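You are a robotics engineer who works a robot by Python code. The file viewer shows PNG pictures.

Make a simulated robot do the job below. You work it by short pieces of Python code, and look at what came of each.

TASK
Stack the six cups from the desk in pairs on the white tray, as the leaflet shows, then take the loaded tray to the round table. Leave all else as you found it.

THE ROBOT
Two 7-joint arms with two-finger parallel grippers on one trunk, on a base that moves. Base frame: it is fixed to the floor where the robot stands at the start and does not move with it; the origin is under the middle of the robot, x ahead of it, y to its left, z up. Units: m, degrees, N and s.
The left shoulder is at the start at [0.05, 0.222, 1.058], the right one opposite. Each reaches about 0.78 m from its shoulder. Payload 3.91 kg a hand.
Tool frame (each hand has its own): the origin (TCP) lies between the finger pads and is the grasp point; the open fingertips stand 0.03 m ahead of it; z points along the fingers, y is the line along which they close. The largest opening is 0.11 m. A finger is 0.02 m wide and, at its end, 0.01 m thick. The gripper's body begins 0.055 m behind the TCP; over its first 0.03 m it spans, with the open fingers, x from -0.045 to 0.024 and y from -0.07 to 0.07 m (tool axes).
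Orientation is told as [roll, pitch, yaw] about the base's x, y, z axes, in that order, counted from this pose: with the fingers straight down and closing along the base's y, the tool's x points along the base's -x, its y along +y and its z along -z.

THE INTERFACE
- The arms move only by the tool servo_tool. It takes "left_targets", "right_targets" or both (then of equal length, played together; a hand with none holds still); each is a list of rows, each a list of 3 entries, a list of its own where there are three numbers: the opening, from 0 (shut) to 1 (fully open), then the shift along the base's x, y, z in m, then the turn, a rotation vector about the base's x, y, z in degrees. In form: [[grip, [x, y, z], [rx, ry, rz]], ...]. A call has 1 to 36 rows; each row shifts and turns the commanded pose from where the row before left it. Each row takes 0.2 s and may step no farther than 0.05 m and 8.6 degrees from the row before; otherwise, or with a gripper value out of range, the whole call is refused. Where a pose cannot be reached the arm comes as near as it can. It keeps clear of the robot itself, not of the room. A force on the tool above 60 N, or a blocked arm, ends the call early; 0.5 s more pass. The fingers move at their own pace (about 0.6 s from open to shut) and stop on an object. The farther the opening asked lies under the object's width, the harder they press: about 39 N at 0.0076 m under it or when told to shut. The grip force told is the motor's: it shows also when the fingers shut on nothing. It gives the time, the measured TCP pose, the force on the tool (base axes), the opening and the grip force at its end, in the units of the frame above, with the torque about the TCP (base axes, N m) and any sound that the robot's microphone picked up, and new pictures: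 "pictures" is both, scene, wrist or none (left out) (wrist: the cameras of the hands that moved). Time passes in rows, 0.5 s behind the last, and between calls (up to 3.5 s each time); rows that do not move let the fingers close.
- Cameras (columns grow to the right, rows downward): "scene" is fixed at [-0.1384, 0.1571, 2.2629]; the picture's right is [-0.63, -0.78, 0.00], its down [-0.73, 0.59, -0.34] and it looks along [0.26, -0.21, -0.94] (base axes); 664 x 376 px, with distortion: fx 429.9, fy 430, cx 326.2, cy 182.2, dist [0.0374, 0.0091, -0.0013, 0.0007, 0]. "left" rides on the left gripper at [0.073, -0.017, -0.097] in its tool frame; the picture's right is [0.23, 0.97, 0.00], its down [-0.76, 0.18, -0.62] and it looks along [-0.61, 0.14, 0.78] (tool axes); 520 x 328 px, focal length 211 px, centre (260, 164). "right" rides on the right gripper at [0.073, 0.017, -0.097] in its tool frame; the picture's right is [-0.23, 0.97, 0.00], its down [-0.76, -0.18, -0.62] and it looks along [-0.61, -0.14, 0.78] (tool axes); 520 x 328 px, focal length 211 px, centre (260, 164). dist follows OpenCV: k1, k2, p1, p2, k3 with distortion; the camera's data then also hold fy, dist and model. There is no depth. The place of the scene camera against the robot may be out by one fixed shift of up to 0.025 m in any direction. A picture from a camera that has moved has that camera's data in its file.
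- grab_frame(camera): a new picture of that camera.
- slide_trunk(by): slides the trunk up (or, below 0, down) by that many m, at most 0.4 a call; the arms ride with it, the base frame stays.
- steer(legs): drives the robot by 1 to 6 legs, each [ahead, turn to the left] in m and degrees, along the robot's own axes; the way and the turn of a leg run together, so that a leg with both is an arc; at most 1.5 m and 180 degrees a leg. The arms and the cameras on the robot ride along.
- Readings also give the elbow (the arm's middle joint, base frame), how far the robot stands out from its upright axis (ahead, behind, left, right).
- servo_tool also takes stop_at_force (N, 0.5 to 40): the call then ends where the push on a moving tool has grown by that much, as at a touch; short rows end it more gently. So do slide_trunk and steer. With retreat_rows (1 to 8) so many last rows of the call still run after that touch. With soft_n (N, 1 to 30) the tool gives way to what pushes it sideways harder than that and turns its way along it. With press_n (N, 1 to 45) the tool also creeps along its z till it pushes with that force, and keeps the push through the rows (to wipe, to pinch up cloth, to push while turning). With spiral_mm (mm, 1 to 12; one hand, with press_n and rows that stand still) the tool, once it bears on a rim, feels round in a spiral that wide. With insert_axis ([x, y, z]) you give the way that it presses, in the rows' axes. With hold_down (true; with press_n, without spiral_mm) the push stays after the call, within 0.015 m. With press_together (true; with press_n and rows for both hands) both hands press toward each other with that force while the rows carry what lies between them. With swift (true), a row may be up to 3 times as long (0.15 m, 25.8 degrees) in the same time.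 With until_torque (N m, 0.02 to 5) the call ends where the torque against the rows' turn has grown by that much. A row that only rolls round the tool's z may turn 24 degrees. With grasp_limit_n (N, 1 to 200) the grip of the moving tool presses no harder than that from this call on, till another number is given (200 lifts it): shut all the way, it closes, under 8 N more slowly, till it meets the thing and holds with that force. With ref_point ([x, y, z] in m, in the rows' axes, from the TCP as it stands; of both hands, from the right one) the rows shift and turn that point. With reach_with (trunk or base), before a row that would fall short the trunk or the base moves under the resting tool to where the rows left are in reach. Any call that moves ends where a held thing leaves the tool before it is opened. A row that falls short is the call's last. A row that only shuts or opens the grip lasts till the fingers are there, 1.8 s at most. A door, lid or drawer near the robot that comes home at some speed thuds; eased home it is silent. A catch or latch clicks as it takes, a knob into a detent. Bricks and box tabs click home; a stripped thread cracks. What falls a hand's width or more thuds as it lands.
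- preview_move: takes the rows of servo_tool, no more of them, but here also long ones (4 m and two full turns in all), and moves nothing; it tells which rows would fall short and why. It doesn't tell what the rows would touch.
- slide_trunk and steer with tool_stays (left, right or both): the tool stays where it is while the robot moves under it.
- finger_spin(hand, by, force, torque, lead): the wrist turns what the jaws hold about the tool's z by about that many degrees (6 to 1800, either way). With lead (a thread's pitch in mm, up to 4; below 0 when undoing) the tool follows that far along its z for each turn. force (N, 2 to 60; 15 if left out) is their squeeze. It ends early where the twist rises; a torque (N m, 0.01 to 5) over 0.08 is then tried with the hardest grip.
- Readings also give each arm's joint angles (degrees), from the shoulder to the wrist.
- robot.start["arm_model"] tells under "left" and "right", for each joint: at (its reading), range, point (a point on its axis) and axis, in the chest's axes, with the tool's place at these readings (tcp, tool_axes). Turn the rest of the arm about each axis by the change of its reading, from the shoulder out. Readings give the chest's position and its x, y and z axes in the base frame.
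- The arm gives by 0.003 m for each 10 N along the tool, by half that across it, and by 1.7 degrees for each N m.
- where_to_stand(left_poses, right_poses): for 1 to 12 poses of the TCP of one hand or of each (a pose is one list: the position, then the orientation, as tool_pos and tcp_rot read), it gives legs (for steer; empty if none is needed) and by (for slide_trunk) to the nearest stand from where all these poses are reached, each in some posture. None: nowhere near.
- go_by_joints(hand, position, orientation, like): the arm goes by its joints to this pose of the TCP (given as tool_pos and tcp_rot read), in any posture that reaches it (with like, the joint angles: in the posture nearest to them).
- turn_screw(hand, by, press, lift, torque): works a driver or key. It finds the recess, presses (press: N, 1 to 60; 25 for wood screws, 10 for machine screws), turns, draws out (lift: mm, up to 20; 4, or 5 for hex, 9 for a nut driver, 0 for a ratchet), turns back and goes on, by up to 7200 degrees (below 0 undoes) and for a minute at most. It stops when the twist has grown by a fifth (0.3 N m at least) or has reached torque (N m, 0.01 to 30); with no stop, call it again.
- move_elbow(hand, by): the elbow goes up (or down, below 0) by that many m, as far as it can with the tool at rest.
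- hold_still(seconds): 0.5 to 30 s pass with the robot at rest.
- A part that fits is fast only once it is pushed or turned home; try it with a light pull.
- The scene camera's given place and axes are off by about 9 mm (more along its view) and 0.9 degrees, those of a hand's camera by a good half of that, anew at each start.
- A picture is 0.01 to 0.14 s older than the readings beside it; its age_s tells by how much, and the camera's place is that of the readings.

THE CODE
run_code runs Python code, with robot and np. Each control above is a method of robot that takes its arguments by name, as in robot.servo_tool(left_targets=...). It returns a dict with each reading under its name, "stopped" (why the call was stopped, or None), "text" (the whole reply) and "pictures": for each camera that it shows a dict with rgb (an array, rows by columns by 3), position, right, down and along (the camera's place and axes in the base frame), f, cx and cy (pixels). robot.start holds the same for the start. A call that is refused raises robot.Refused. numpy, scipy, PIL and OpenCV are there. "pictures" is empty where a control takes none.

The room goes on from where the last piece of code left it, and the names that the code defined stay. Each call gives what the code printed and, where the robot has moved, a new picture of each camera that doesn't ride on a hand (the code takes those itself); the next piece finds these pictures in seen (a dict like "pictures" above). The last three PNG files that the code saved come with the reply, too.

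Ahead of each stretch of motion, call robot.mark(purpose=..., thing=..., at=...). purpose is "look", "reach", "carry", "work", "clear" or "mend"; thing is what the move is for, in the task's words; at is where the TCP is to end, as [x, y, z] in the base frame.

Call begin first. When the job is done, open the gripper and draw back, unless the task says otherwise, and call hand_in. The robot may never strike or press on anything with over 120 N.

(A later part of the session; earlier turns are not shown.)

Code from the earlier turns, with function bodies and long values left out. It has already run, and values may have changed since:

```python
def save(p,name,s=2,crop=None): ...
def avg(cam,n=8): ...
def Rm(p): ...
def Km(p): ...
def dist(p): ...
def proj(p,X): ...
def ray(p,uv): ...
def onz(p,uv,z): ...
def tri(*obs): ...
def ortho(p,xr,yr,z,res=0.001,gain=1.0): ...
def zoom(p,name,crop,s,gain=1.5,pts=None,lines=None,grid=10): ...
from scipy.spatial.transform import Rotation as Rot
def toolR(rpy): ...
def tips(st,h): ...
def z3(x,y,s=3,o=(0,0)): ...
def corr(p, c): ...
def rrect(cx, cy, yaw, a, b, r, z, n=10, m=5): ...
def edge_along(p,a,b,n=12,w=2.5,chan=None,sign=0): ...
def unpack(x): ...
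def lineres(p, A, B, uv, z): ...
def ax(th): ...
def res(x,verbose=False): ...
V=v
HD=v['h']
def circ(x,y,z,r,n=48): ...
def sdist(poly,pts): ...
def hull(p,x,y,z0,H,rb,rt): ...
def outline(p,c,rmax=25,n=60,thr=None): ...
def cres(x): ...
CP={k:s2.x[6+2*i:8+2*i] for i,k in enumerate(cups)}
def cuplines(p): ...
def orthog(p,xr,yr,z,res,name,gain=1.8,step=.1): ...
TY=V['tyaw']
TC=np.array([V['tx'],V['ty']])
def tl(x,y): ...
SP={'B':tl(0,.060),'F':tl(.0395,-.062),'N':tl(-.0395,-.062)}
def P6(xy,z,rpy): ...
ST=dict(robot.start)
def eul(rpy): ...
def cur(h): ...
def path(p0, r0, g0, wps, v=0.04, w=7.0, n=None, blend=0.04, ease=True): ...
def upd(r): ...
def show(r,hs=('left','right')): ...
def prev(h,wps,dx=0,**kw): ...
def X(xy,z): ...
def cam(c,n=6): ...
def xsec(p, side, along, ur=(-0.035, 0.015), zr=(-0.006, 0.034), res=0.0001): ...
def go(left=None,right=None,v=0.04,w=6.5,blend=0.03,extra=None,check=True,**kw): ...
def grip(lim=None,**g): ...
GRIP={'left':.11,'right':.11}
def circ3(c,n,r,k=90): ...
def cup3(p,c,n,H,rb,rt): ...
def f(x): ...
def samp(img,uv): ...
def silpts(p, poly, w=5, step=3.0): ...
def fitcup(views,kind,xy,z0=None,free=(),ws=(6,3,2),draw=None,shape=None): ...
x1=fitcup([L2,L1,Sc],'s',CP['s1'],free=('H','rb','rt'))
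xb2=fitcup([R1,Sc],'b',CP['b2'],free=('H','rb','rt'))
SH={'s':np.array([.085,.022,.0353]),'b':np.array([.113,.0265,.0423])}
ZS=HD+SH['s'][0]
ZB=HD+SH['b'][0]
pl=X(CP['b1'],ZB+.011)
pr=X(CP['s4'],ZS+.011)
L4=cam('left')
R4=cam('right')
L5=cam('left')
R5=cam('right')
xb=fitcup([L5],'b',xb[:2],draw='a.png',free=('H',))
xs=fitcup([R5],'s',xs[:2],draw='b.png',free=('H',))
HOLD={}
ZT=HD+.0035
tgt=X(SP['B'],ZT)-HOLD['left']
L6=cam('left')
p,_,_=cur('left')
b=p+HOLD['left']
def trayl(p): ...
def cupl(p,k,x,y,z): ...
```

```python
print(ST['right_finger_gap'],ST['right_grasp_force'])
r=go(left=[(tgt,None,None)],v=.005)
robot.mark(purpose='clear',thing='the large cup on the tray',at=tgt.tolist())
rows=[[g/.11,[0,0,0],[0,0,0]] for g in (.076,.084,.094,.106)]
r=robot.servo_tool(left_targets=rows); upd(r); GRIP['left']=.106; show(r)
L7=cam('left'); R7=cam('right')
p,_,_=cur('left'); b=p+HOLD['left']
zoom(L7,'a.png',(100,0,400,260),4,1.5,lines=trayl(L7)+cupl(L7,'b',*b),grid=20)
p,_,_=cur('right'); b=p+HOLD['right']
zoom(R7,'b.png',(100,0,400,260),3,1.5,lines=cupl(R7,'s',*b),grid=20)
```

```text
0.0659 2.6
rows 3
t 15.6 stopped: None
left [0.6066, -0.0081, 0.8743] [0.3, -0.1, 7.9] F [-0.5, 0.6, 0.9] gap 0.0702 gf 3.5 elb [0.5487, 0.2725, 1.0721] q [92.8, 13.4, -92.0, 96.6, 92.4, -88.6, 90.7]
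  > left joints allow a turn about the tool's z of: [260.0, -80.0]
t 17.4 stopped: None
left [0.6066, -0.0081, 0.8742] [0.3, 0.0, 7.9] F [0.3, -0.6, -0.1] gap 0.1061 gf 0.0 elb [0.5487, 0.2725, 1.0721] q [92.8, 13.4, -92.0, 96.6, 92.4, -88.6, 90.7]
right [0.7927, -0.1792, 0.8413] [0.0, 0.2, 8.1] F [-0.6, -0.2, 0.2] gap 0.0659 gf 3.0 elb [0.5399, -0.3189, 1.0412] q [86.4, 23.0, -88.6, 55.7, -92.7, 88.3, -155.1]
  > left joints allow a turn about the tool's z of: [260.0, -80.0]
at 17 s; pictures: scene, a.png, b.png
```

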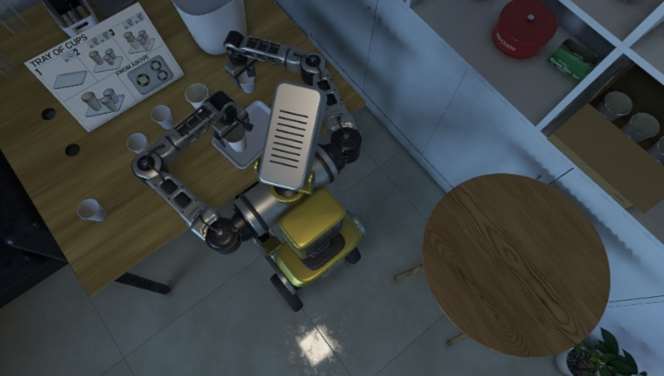

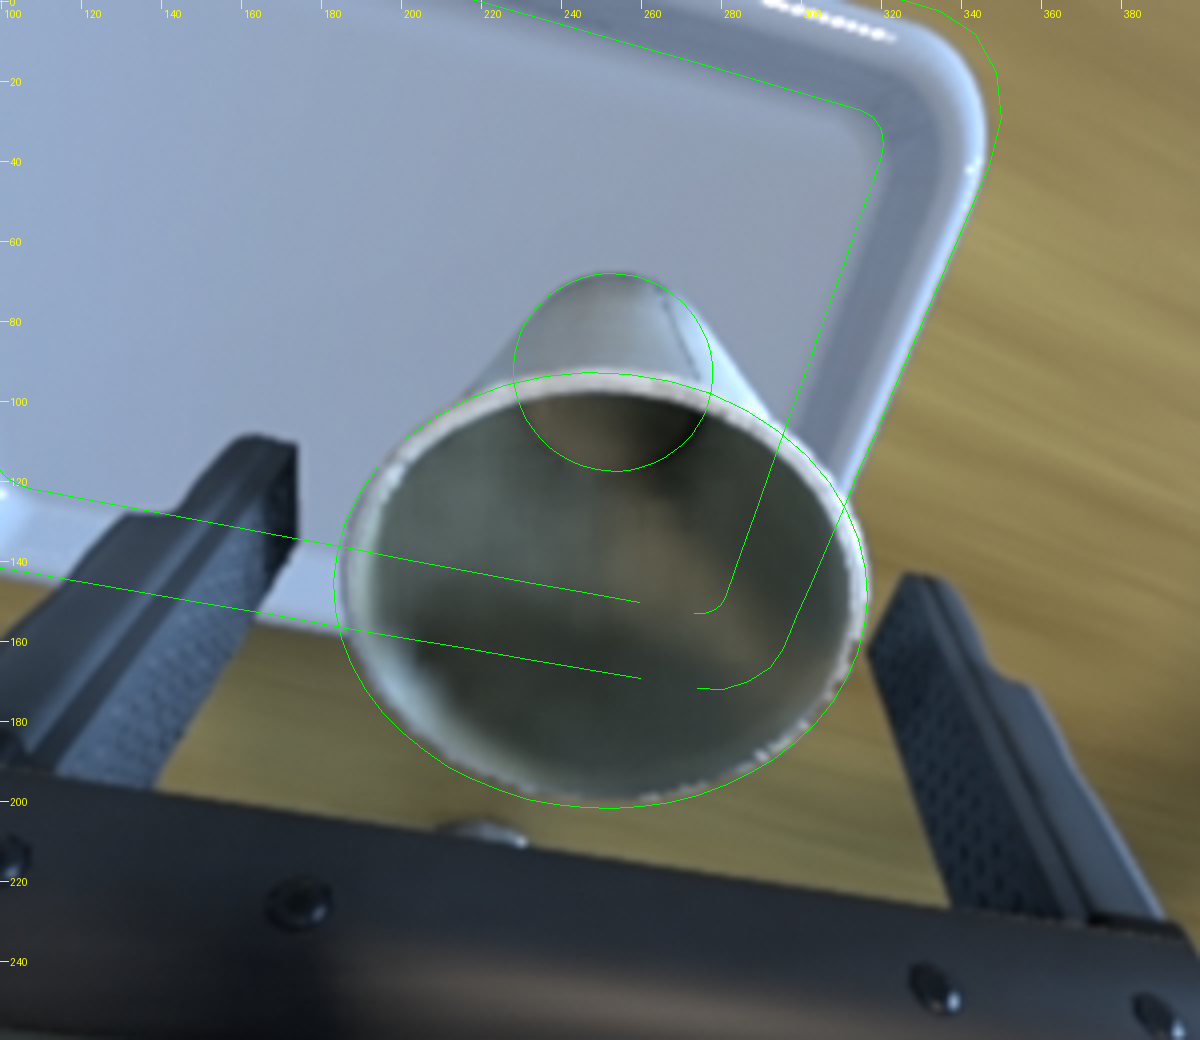

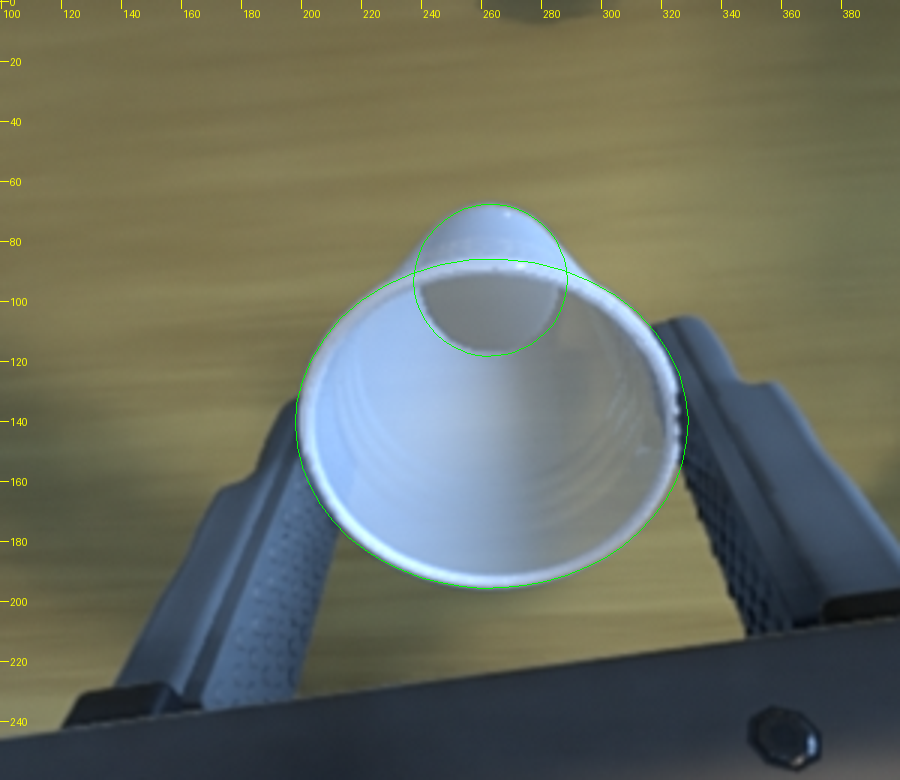

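```python
POS={'B':(cur('left')[0]+HOLD['left'])[:2]}
pL,_,_=cur('left'); pR,_,_=cur('right')
tR=X(SP['F'],ZT)-HOLD['right']; pre=X(CP['s1'],ZS+.055)
robot.mark(purpose='carry',thing='a small cup onto the tray (right hand); the left hand goes on to the next small cup',at=tR.tolist())
r=go(left=[(pL+[0,0,.075],None,None),(X(CP['s1']+[-.01,-.05],.925),(0,0,8),.094),(pre,None,None)],right=[(pR+[0,0,.055],None,None),(tR+[0,0,.05],(0,0,8),None),(tR+[0,0,.012],None,None)],v=.042,blend=.03)
L8=cam('left'); R8=cam('right')
x1=fitcup([L8],'s',CP['s1'],draw='a.png',free=('H',),ws=(10,5,2))
p,_,_=cur('right'); b=p+HOLD['right']; print('cup base',b,'goal',SP['F'])
zoom(R8,'b.png',(0,0,520,328),2,1.4,lines=trayl(R8)+cupl(R8,'s',*b)+cupl(R8,'b',*POS['B'],ZT),grid=20)
```

```text
rows 17
t 21.6 stopped: None
left [0.6925, 0.5342, 0.8878] [-0.2, 0.1, 8.0] F [-0.3, 0.3, -0.1] gap 0.0941 gf 0.0 elb [0.4097, 0.4798, 1.0673] q [92.5, 62.6, -89.9, 55.6, 89.9, -92.6, 0.7]
right [0.6638, -0.1216, 0.8535] [0.0, 0.1, 8.1] F [-0.2, 0.0, -0.3] gap 0.0659 gf 2.8 elb [0.5154, -0.3688, 1.0454] q [87.6, 34.2, -89.5, 97.2, -92.0, 89.6, -124.8]
  > left joints allow a turn about the tool's z of: [170.0, -170.0]
  > right joints allow a turn about the tool's z of: [300.0, -40.0]
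s [0.6902 0.5322 0.7463 0.0845 0.022  0.0353] n [93] med 0.02
cup base [ 0.6638     -0.1203      0.75852883] goal [ 0.664268   -0.12139422]
at 22 s; pictures: scene, a.png, b.png
```

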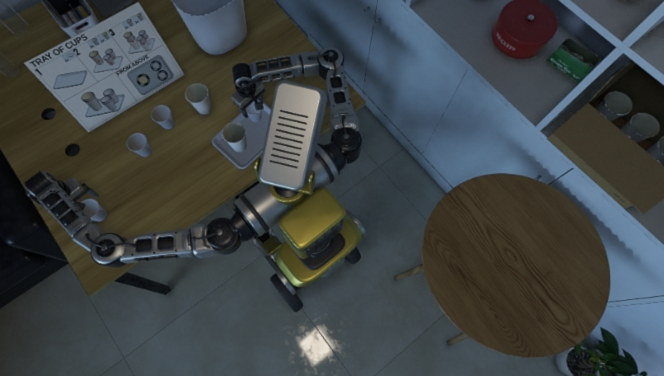

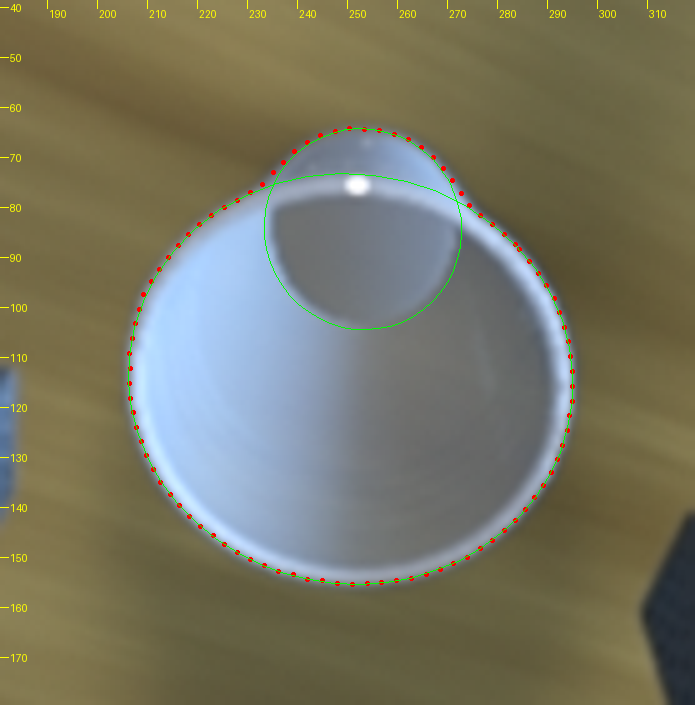

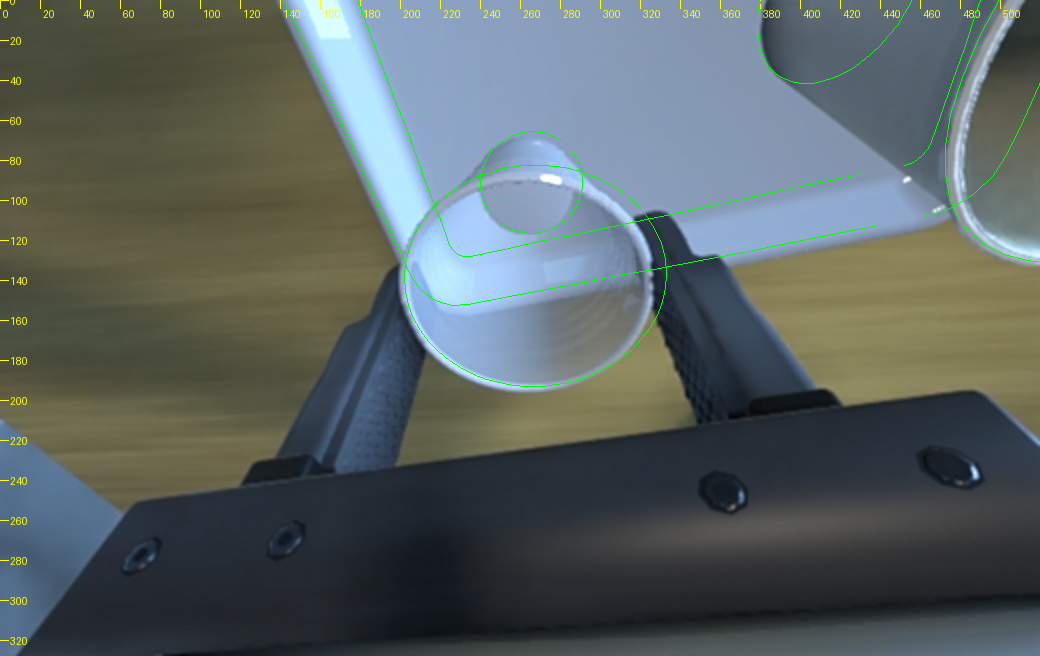

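```python
# keep track of the commanded pose, blended with the readings
CMD={h:(cur(h)[0].copy(),cur(h)[1]) for h in('left','right')}
def book(h,rows,r):
    p,R=CMD[h]
    for row in rows: p=p+np.array(row[1]); R=Rot.from_rotvec(row[2],degrees=True)*R
    m,Rmm,_=cur(h)
    k=1.0 if r.get('stopped') else .35
    CMD[h]=(p+k*(m-p),Rot.from_rotvec(k*(Rmm*R.inv()).as_rotvec())*R)
def go(left=None,right=None,v=0.04,w=6.5,blend=0.03,check=True,pre=None,**kw):
    W={h:wp for h,wp in(('left',left),('right',right)) if wp is not None}
    def start(h): return CMD[h][0],CMD[h][1],GRIP[h]
    n=max(len(path(*start(h),W[h],v=v,w=w,blend=blend)) for h in W)
    rows={h+'_targets':path(*start(h),W[h],v=v,w=w,blend=blend,n=n) for h in W}
    if check:
        t=robot.preview_move(**rows)['text']
        if 'every row is in reach' not in t or 'fall short' in t: print('PREVIEW:',t); raise RuntimeError('not moved')
    r=robot.servo_tool(**rows,**kw); upd(r)
    for h in W: GRIP[h]=rows[h+'_targets'][-1][0]*.11; book(h,rows[h+'_targets'],r)
    print('rows',n); show(r,list(W)); return r
def steps(lim=None,**g):
    rows={h+'_targets':[[float(a/.11),[0,0,0],[0,0,0]] for a in seq] for h,seq in g.items()}
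    r=robot.servo_tool(**rows,**({'grasp_limit_n':lim} if lim else {})); upd(r); GRIP.update({h:s[-1] for h,s in g.items()}); show(r,list(g)); return r
CP['s1']=x1[:2].copy()
r=go(left=[(X(CP['s1'],ZS+.011),(0,0,8),.09)],right=[(tR,(0,0,8),None)],v=.016)
L9=cam('left'); x1=fitcup([L9],'s',CP['s1'],draw='a.png',free=('H',))
```

```text
rows 3
t 22.8 stopped: None
left [0.6907, 0.5308, 0.8411] [-0.2, 0.2, 8.0] F [-0.5, -0.9, 0.7] gap 0.0897 gf 0.1 elb [0.409, 0.4808, 1.0474] q [86.4, 63.0, -89.7, 57.2, 90.4, -86.7, 1.9]
right [0.6652, -0.1237, 0.8446] [-0.4, -0.1, 8.2] F [-0.3, -0.5, 0.6] gap 0.0659 gf 2.8 elb [0.5169, -0.372, 1.0437] q [86.8, 34.1, -90.1, 97.3, -93.2, 88.7, -124.7]
  > left joints allow a turn about the tool's z of: [170.0, -170.0]
  > right joints allow a turn about the tool's z of: [300.0, -40.0]
s [0.6909 0.5308 0.7463 0.0844 0.022  0.0353] n [109] med 0.2
at 23 s; pictures: scene, a.png
```

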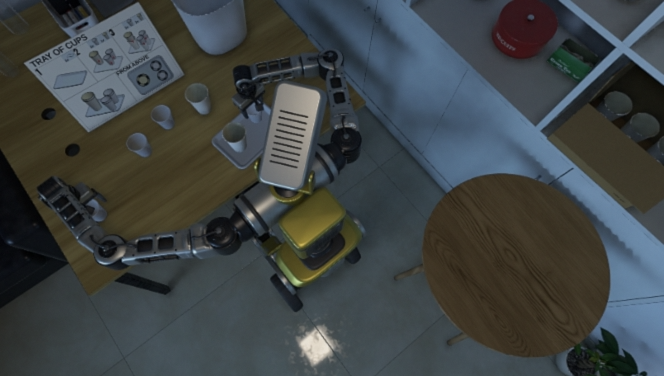

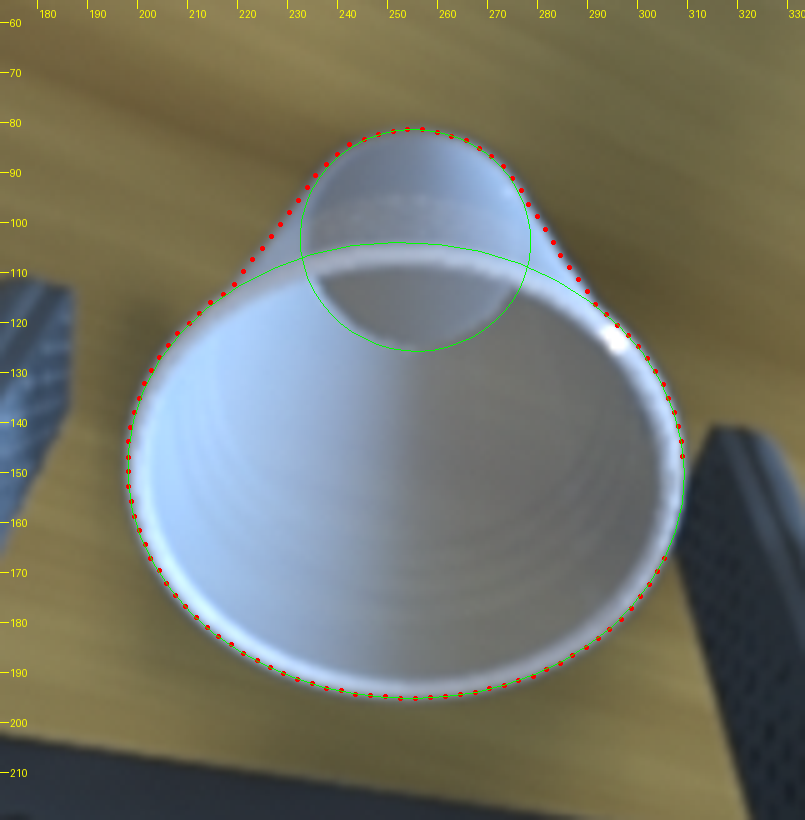

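```python
robot.mark(purpose='reach',thing='the second small cup (left hand); the right hand lets go',at=cur('left')[0].tolist())
r=steps(lim=3,left=[0.0],right=[.088])
L10=cam('left'); R10=cam('right')
x1=fitcup([L10],'s',x1[:2],draw='a.png',free=('H',))
p,_,_=cur('right'); b=p+HOLD['right']; POS['F']=b[:2]; print(b)
zoom(R10,'b.png',(100,0,400,260),4,1.4,lines=trayl(R10)+cupl(R10,'s',*b),grid=20)
```

```text
t 24.8 stopped: None
left [0.6904, 0.5311, 0.8414] [0.2, -0.3, 8.1] F [0.3, -0.7, 0.1] gap 0.0658 gf 4.0 elb [0.4083, 0.4819, 1.0486] q [86.4, 63.4, -89.7, 58.0, 90.0, -86.4, 2.4]
right [0.6651, -0.1237, 0.8446] [-0.4, -0.1, 8.2] F [0.6, -0.3, 0.8] gap 0.0879 gf 0.0 elb [0.5169, -0.372, 1.0437] q [86.8, 34.1, -90.1, 97.2, -93.2, 88.7, -124.7]
  > left joints allow a turn about the tool's z of: [170.0, -170.0]
  > right joints allow a turn about the tool's z of: [300.0, -40.0]
s [0.6934 0.5298 0.7463 0.0831 0.022  0.0353] n [84] med 0.41
[ 0.6651     -0.1224      0.74962883]
at 25 s; pictures: scene, a.png, b.png
```

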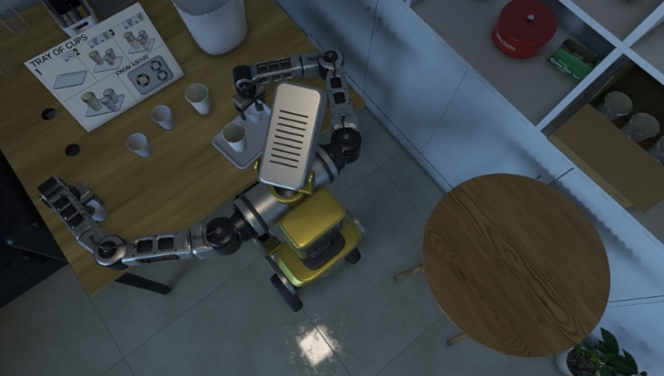

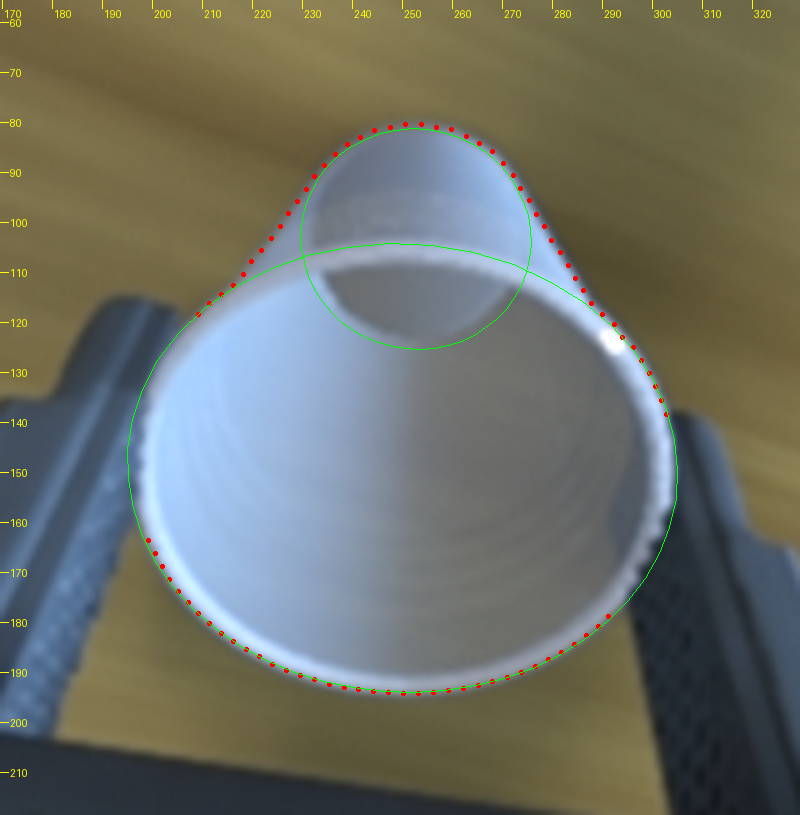

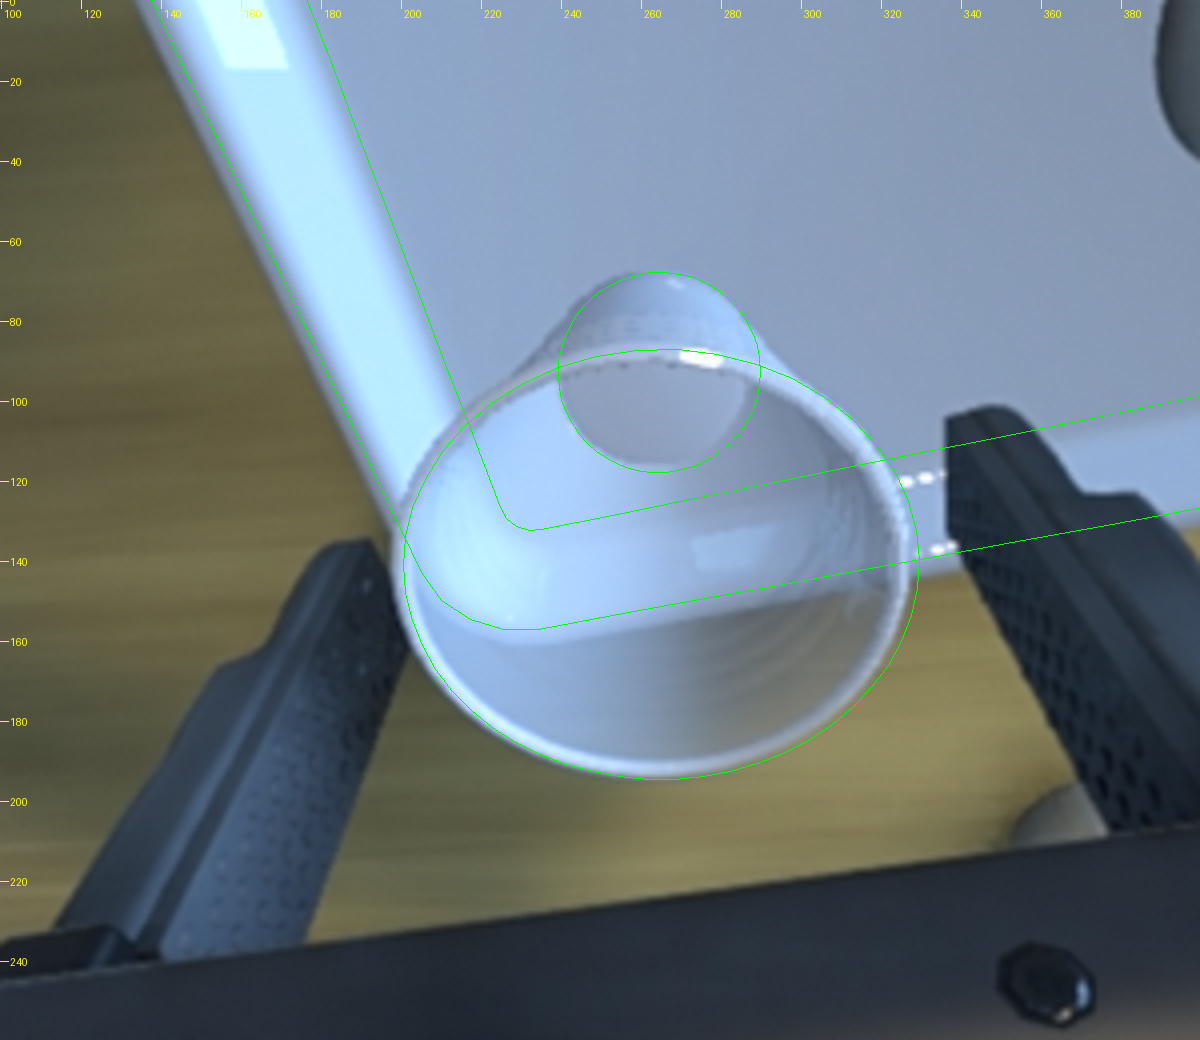

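```python
POS['F']=np.array([.6645,-.1235])
pL,_,_=cur('left'); pR,_,_=cur('right'); HOLD['left']=np.array([.6915,.5305,HD])-pL
exT=np.array([np.cos(TY),np.sin(TY)]); SP['N']=POS['F']-.078*exT
tL=X(SP['N'],ZT)-HOLD['left']; park=X(tl(-.05,-.27),.88)
print(tL,park)
robot.mark(purpose='carry',thing='the second small cup, onto the tray',at=tL.tolist())
r=go(left=[(pL+[0,0,.06],None,None),(X((.635,.17),.99),(0,0,8),None),(X(tL,.985),None,None),(tL+[0,0,.012],None,None)],
     right=[(pR+[0,0,.075],None,None),(X(tl(0,-.20),.92),(25,0,8),.06),(park,(45,0,8),.04)],v=.044,blend=.035)
L11=cam('left'); R11=cam('right')
p,_,_=cur('left'); b=p+HOLD['left']; print('cup base',b,'goal',SP['N'])
def alll(p,extra=()):
    l=trayl(p)
    for k,xy in POS.items(): l+=cupl(p,'b' if k=='B' else 's',*xy,ZT)
    for k,b in extra: l+=cupl(p,k,*b)
    return l
zoom(L11,'a.png',(0,0,520,328),3,1.4,lines=alll(L11,[('s',b)]),grid=20)
zoom(R11,'b.png',(0,0,520,328),3,1.4,lines=alll(R11,[('s',b)]),grid=20)
```

```text
[ 0.58619546 -0.13401121  0.8449    ] [ 0.60531063 -0.3400224   0.88      ]
rows 22
t 29.9 stopped: None
left [0.5848, -0.1331, 0.8561] [0.2, -0.3, 8.1] F [0.7, -0.3, 0.0] gap 0.0652 gf 2.6 elb [0.5453, 0.1433, 1.0718] q [93.4, -10.6, -95.8, 76.4, 94.6, -84.7, 94.4]
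right [0.6072, -0.3393, 0.8796] [44.7, 0.1, 8.0] F [-0.1, -0.4, -0.3] gap 0.0401 gf 0.1 elb [0.3419, -0.4946, 0.9708] q [33.9, 68.3, -24.7, 89.0, -63.3, 97.1, -172.4]
  > left joints allow a turn about the tool's z of: [260.0, -80.0]
  > right joints allow a turn about the tool's z of: [350.0, 0.0]
cup base [ 0.5859     -0.1337      0.76102883] goal [ 0.58729546 -0.13461121]
at 30 s; pictures: scene, a.png, b.png
```

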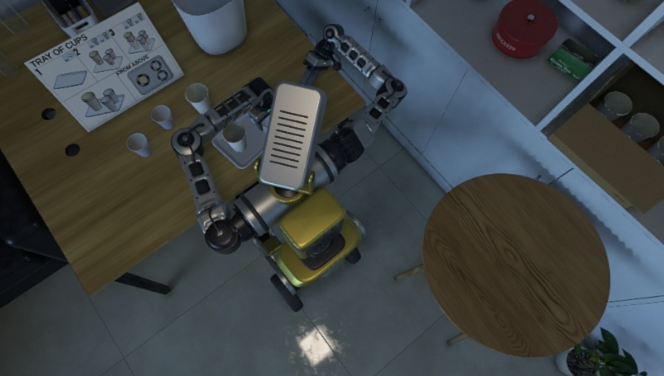

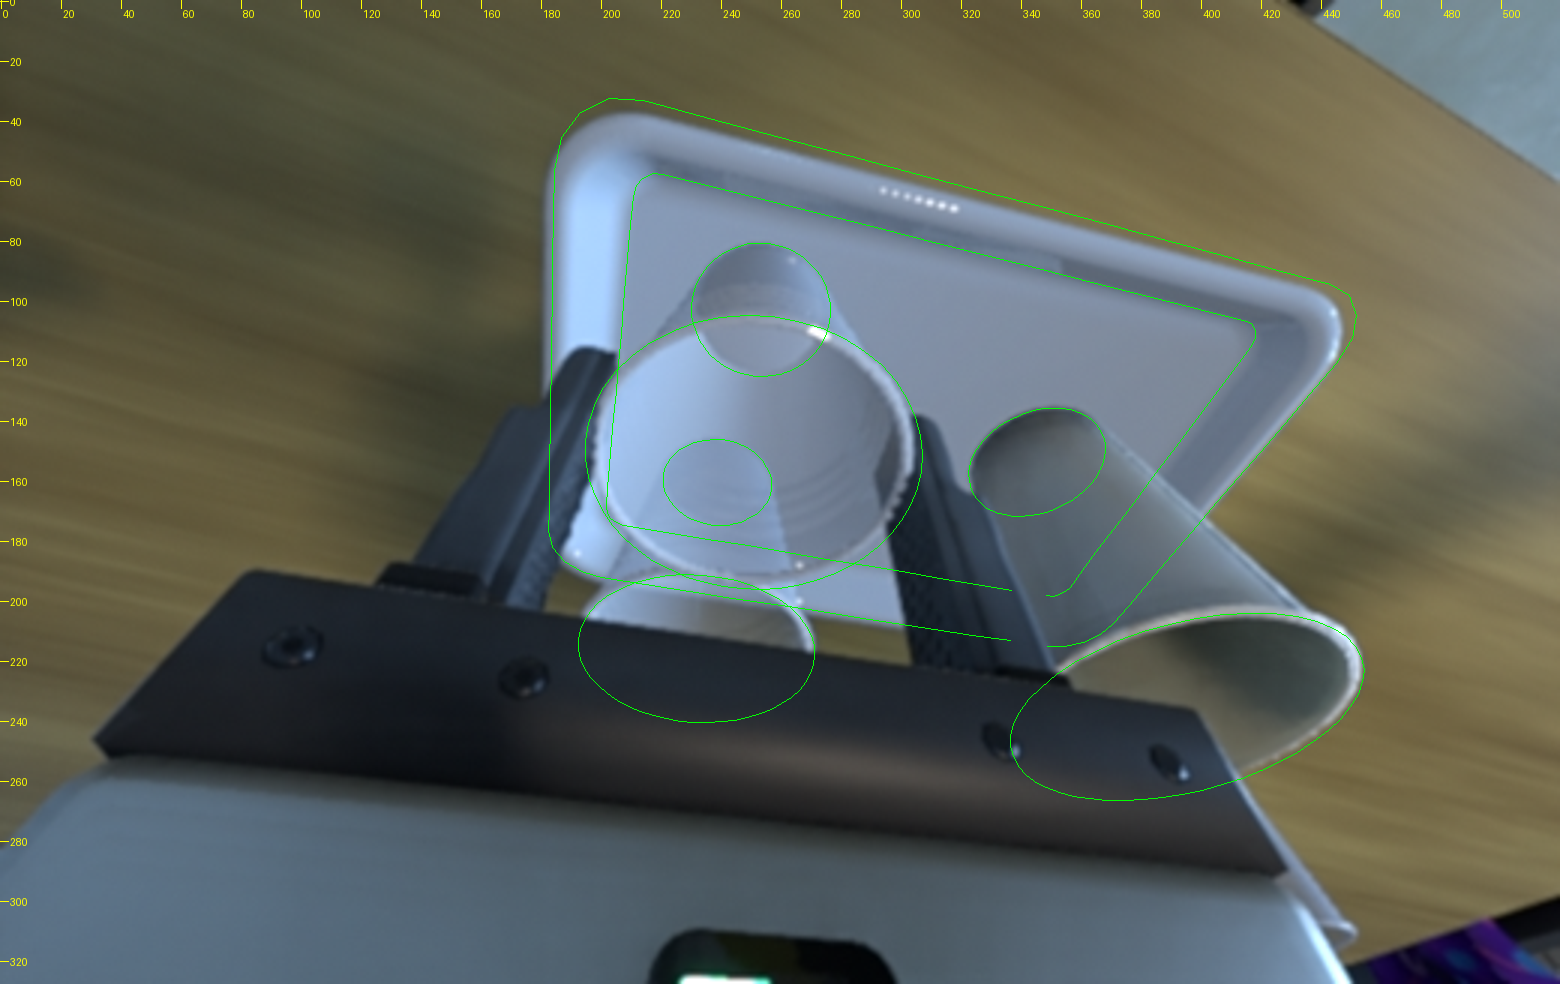

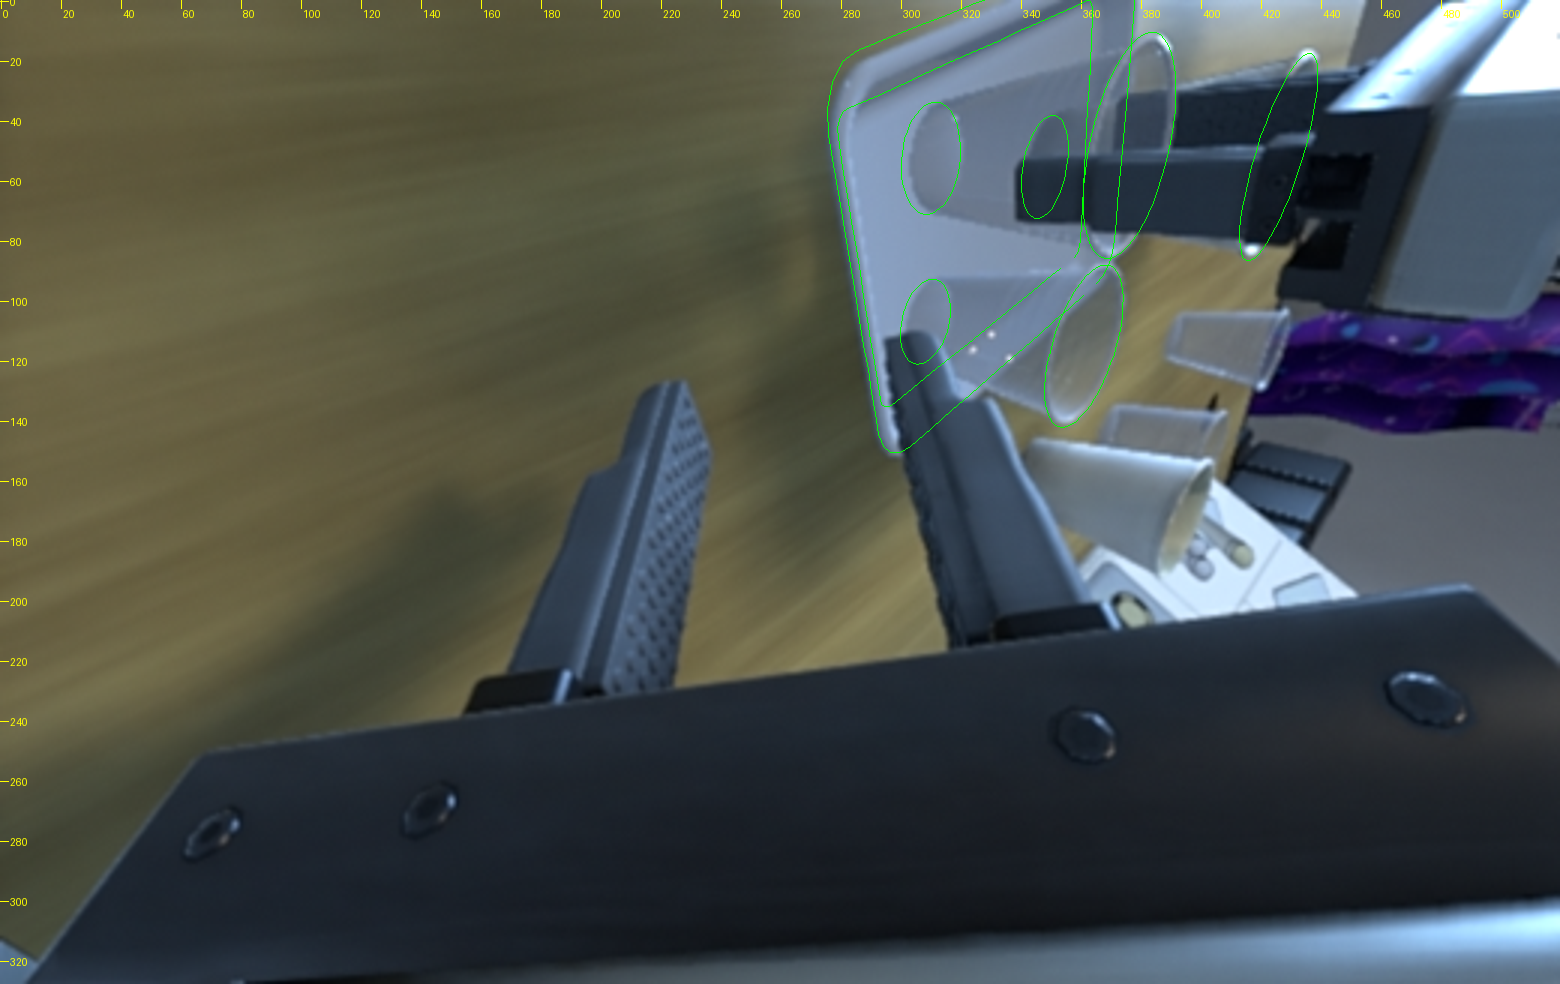

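```python
r=go(left=[(tL,(0,0,8),None)],v=.005)
robot.mark(purpose='clear',thing='the second small cup on the tray',at=tL.tolist())
r=steps(left=[.088])
POS['N']=(cur('left')[0]+HOLD['left'])[:2]; print(POS)
L12=cam('left'); zoom(L12,'b.png',(150,20,480,280),4,1.4,lines=alll(L12),grid=20)
assert abs(r['left_force'][2])<2.5
pL=CMD['left'][0]
PIT=-12
def tipoff(pitch,yaw=8): return toolR((0,pitch,yaw))[:,2]
# the rim is to lie 0.013 behind the fingertips
def graspTCP(xy,zr,depth,pitch,yaw=8): return X(xy,zr)-tipoff(pitch,yaw)*(.03-depth)
g=graspTCP(CP['b2'],ZB,.013,PIT); print(g)
robot.mark(purpose='reach',thing='the second large cup',at=g.tolist())
r=go(left=[(pL+[0,0,.085],None,None),(X((.72,-.06),.935),(0,-8,8),.11),(g+[-.004,0,.04],(0,PIT,8),None)],v=.04,blend=.03)
L13=cam('left'); xb2=fitcup([L13],'b',CP['b2'],draw='a.png',free=('H',),ws=(10,5,2))
R13=cam('right'); zoom(R13,'c.png',(240,0,480,220),5,1.4,lines=alll(R13),grid=20)
```

```text
rows 3
t 30.9 stopped: None
left [0.5875, -0.1354, 0.8452] [0.1, -0.3, 8.1] F [-0.1, -0.2, 2.0] gap 0.0651 gf 2.7 elb [0.5434, 0.1502, 1.0643] q [92.1, -10.8, -96.7, 75.8, 93.6, -83.7, 94.0]
  > left joints allow a turn about the tool's z of: [260.0, -80.0]
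t 31.5 stopped: None
left [0.5872, -0.1351, 0.8451] [0.1, -0.3, 8.1] F [0.4, 0.5, -1.2] gap 0.0885 gf 0.1 elb [0.5434, 0.1502, 1.0643] q [92.0, -10.8, -96.8, 75.8, 93.5, -83.7, 94.1]
  > left joints allow a turn about the tool's z of: [260.0, -80.0]
{'B': array([ 0.6094, -0.0081]), 'F': array([ 0.6645, -0.1235]), 'N': array([ 0.5883, -0.1357])}
[0.82062844 0.00767252 0.87595734]
rows 11
t 34.3 stopped: None
left [0.8169, 0.0088, 0.9138] [-0.1, -11.9, 7.8] F [-0.1, 0.3, -0.1] gap 0.1098 gf 0.2 elb [0.549, 0.1777, 1.0899] q [96.2, -4.8, -94.9, 37.3, 89.0, -83.9, 49.7]
  > left joints allow a turn about the tool's z of: [220.0, -120.0]
b [0.8276 0.0096 0.7463 0.1134 0.0265 0.0423] n [117] med 0.21
at 34 s; pictures: scene, b.png, a.png, c.png
```

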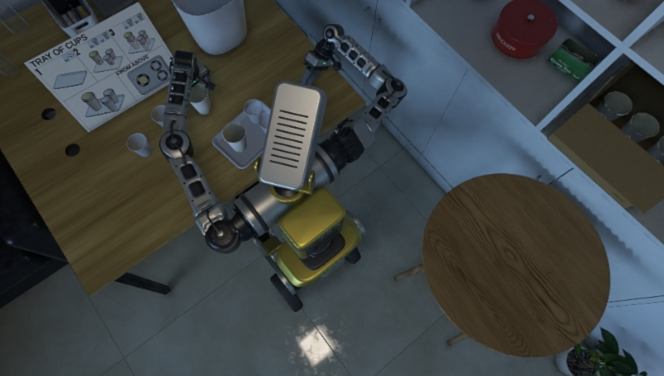

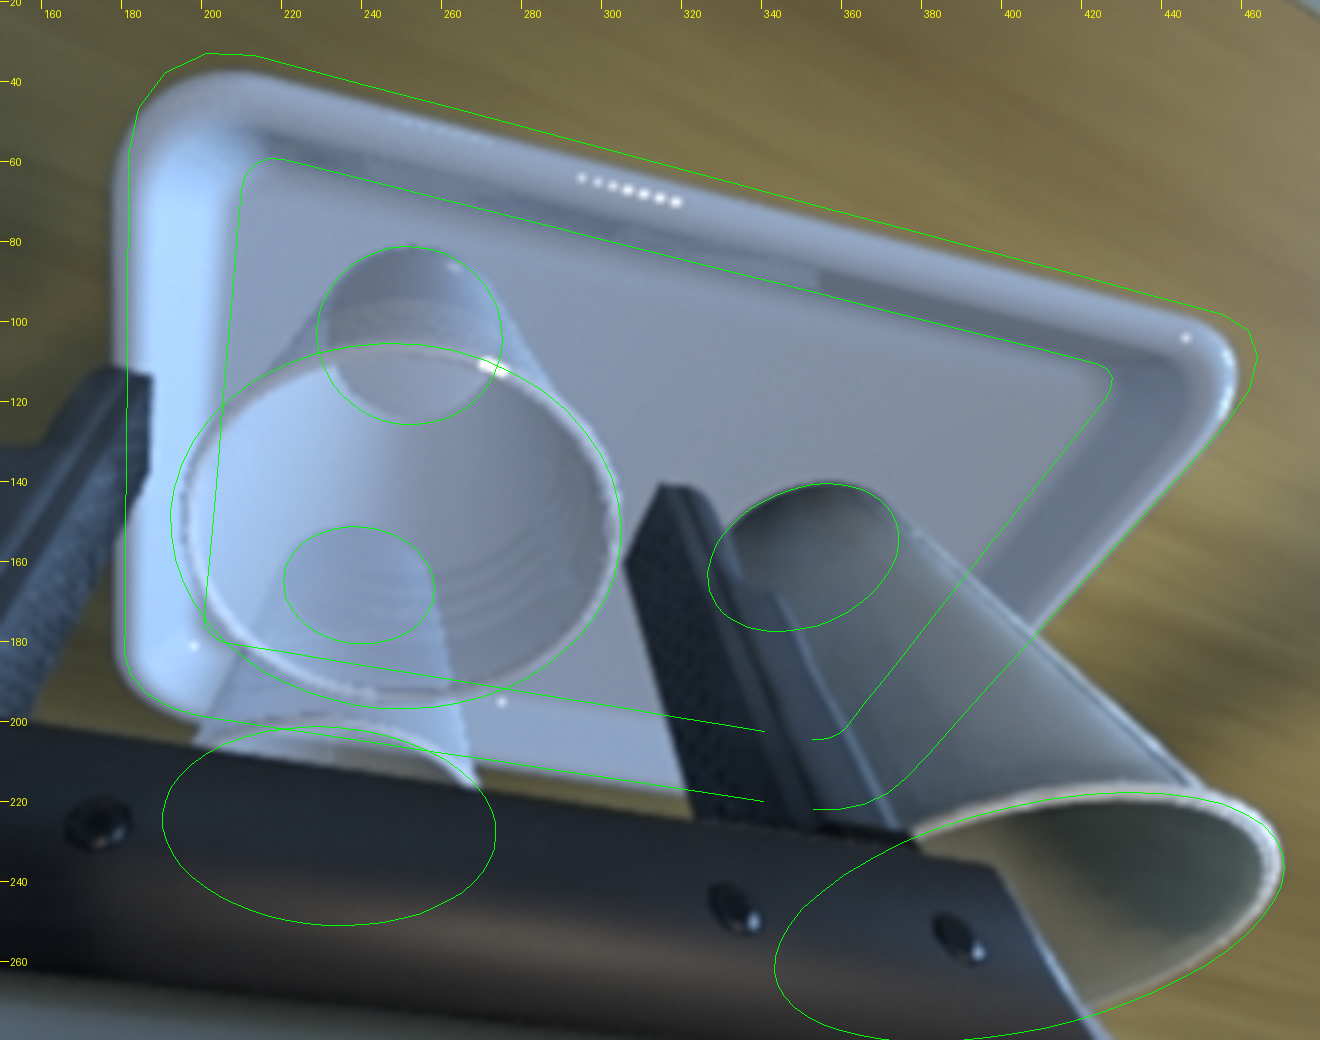

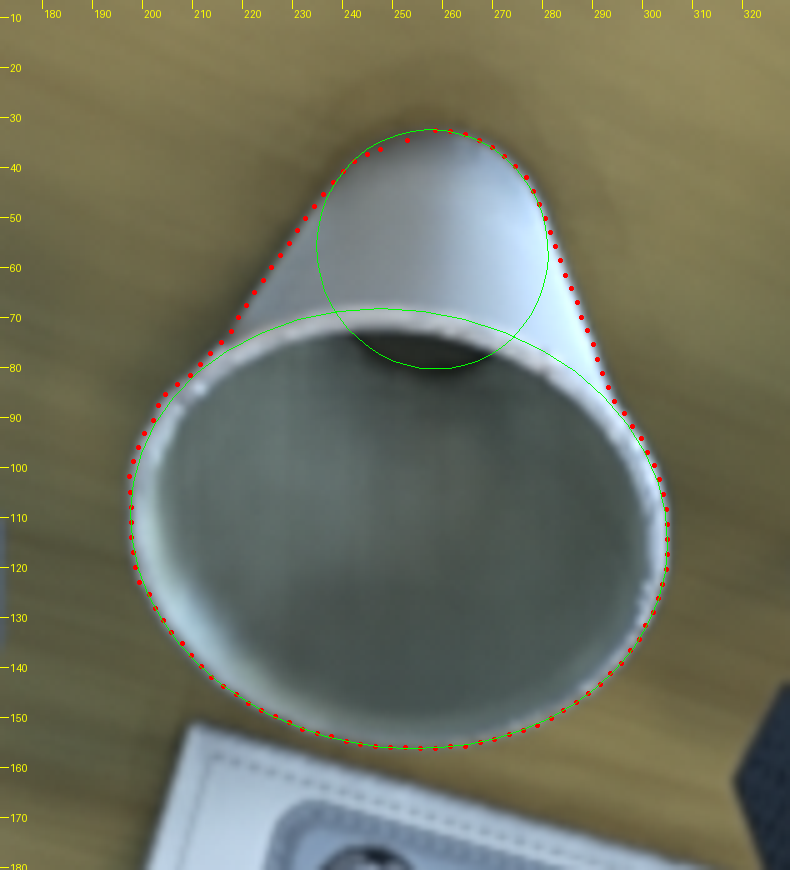

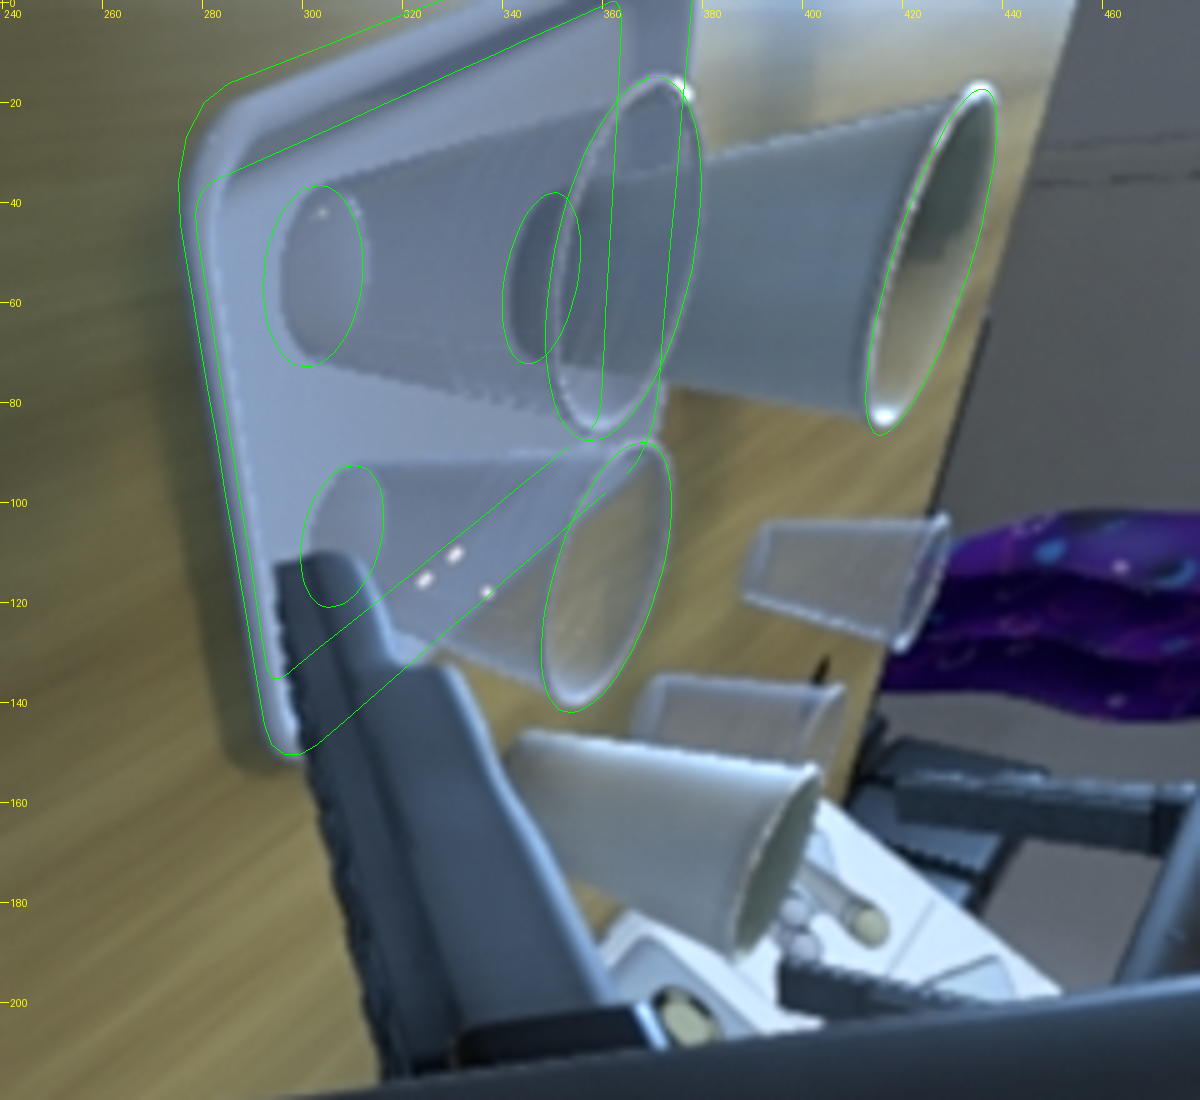

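```python
CP['b2']=np.array([.8268,.0092]); POS['N']=np.array([.5875,-.1352])
g=graspTCP(CP['b2'],ZB,.012,PIT)
r=go(left=[(g,(0,PIT,8),.104)],v=.014)
L14=cam('left'); xb2=fitcup([L14],'b',CP['b2'],draw='a.png',free=('H',))
print('tcp goal',graspTCP(xb2[:2],HD+xb2[3],.012,PIT))
```

```text
rows 3
t 35.3 stopped: None
left [0.825, 0.0077, 0.8781] [0.0, -11.9, 7.8] F [0.4, -0.5, 0.5] gap 0.1041 gf 0.0 elb [0.5487, 0.1706, 1.0664] q [92.1, -6.7, -95.4, 33.2, 87.0, -80.7, 48.0]
  > left joints allow a turn about the tool's z of: [220.0, -120.0]
b [0.8282 0.008  0.7463 0.1132 0.0265 0.0423] n [102] med 0.4
tcp goal [0.82450677 0.00744005 0.87708928]
at 35 s; pictures: scene, a.png
```

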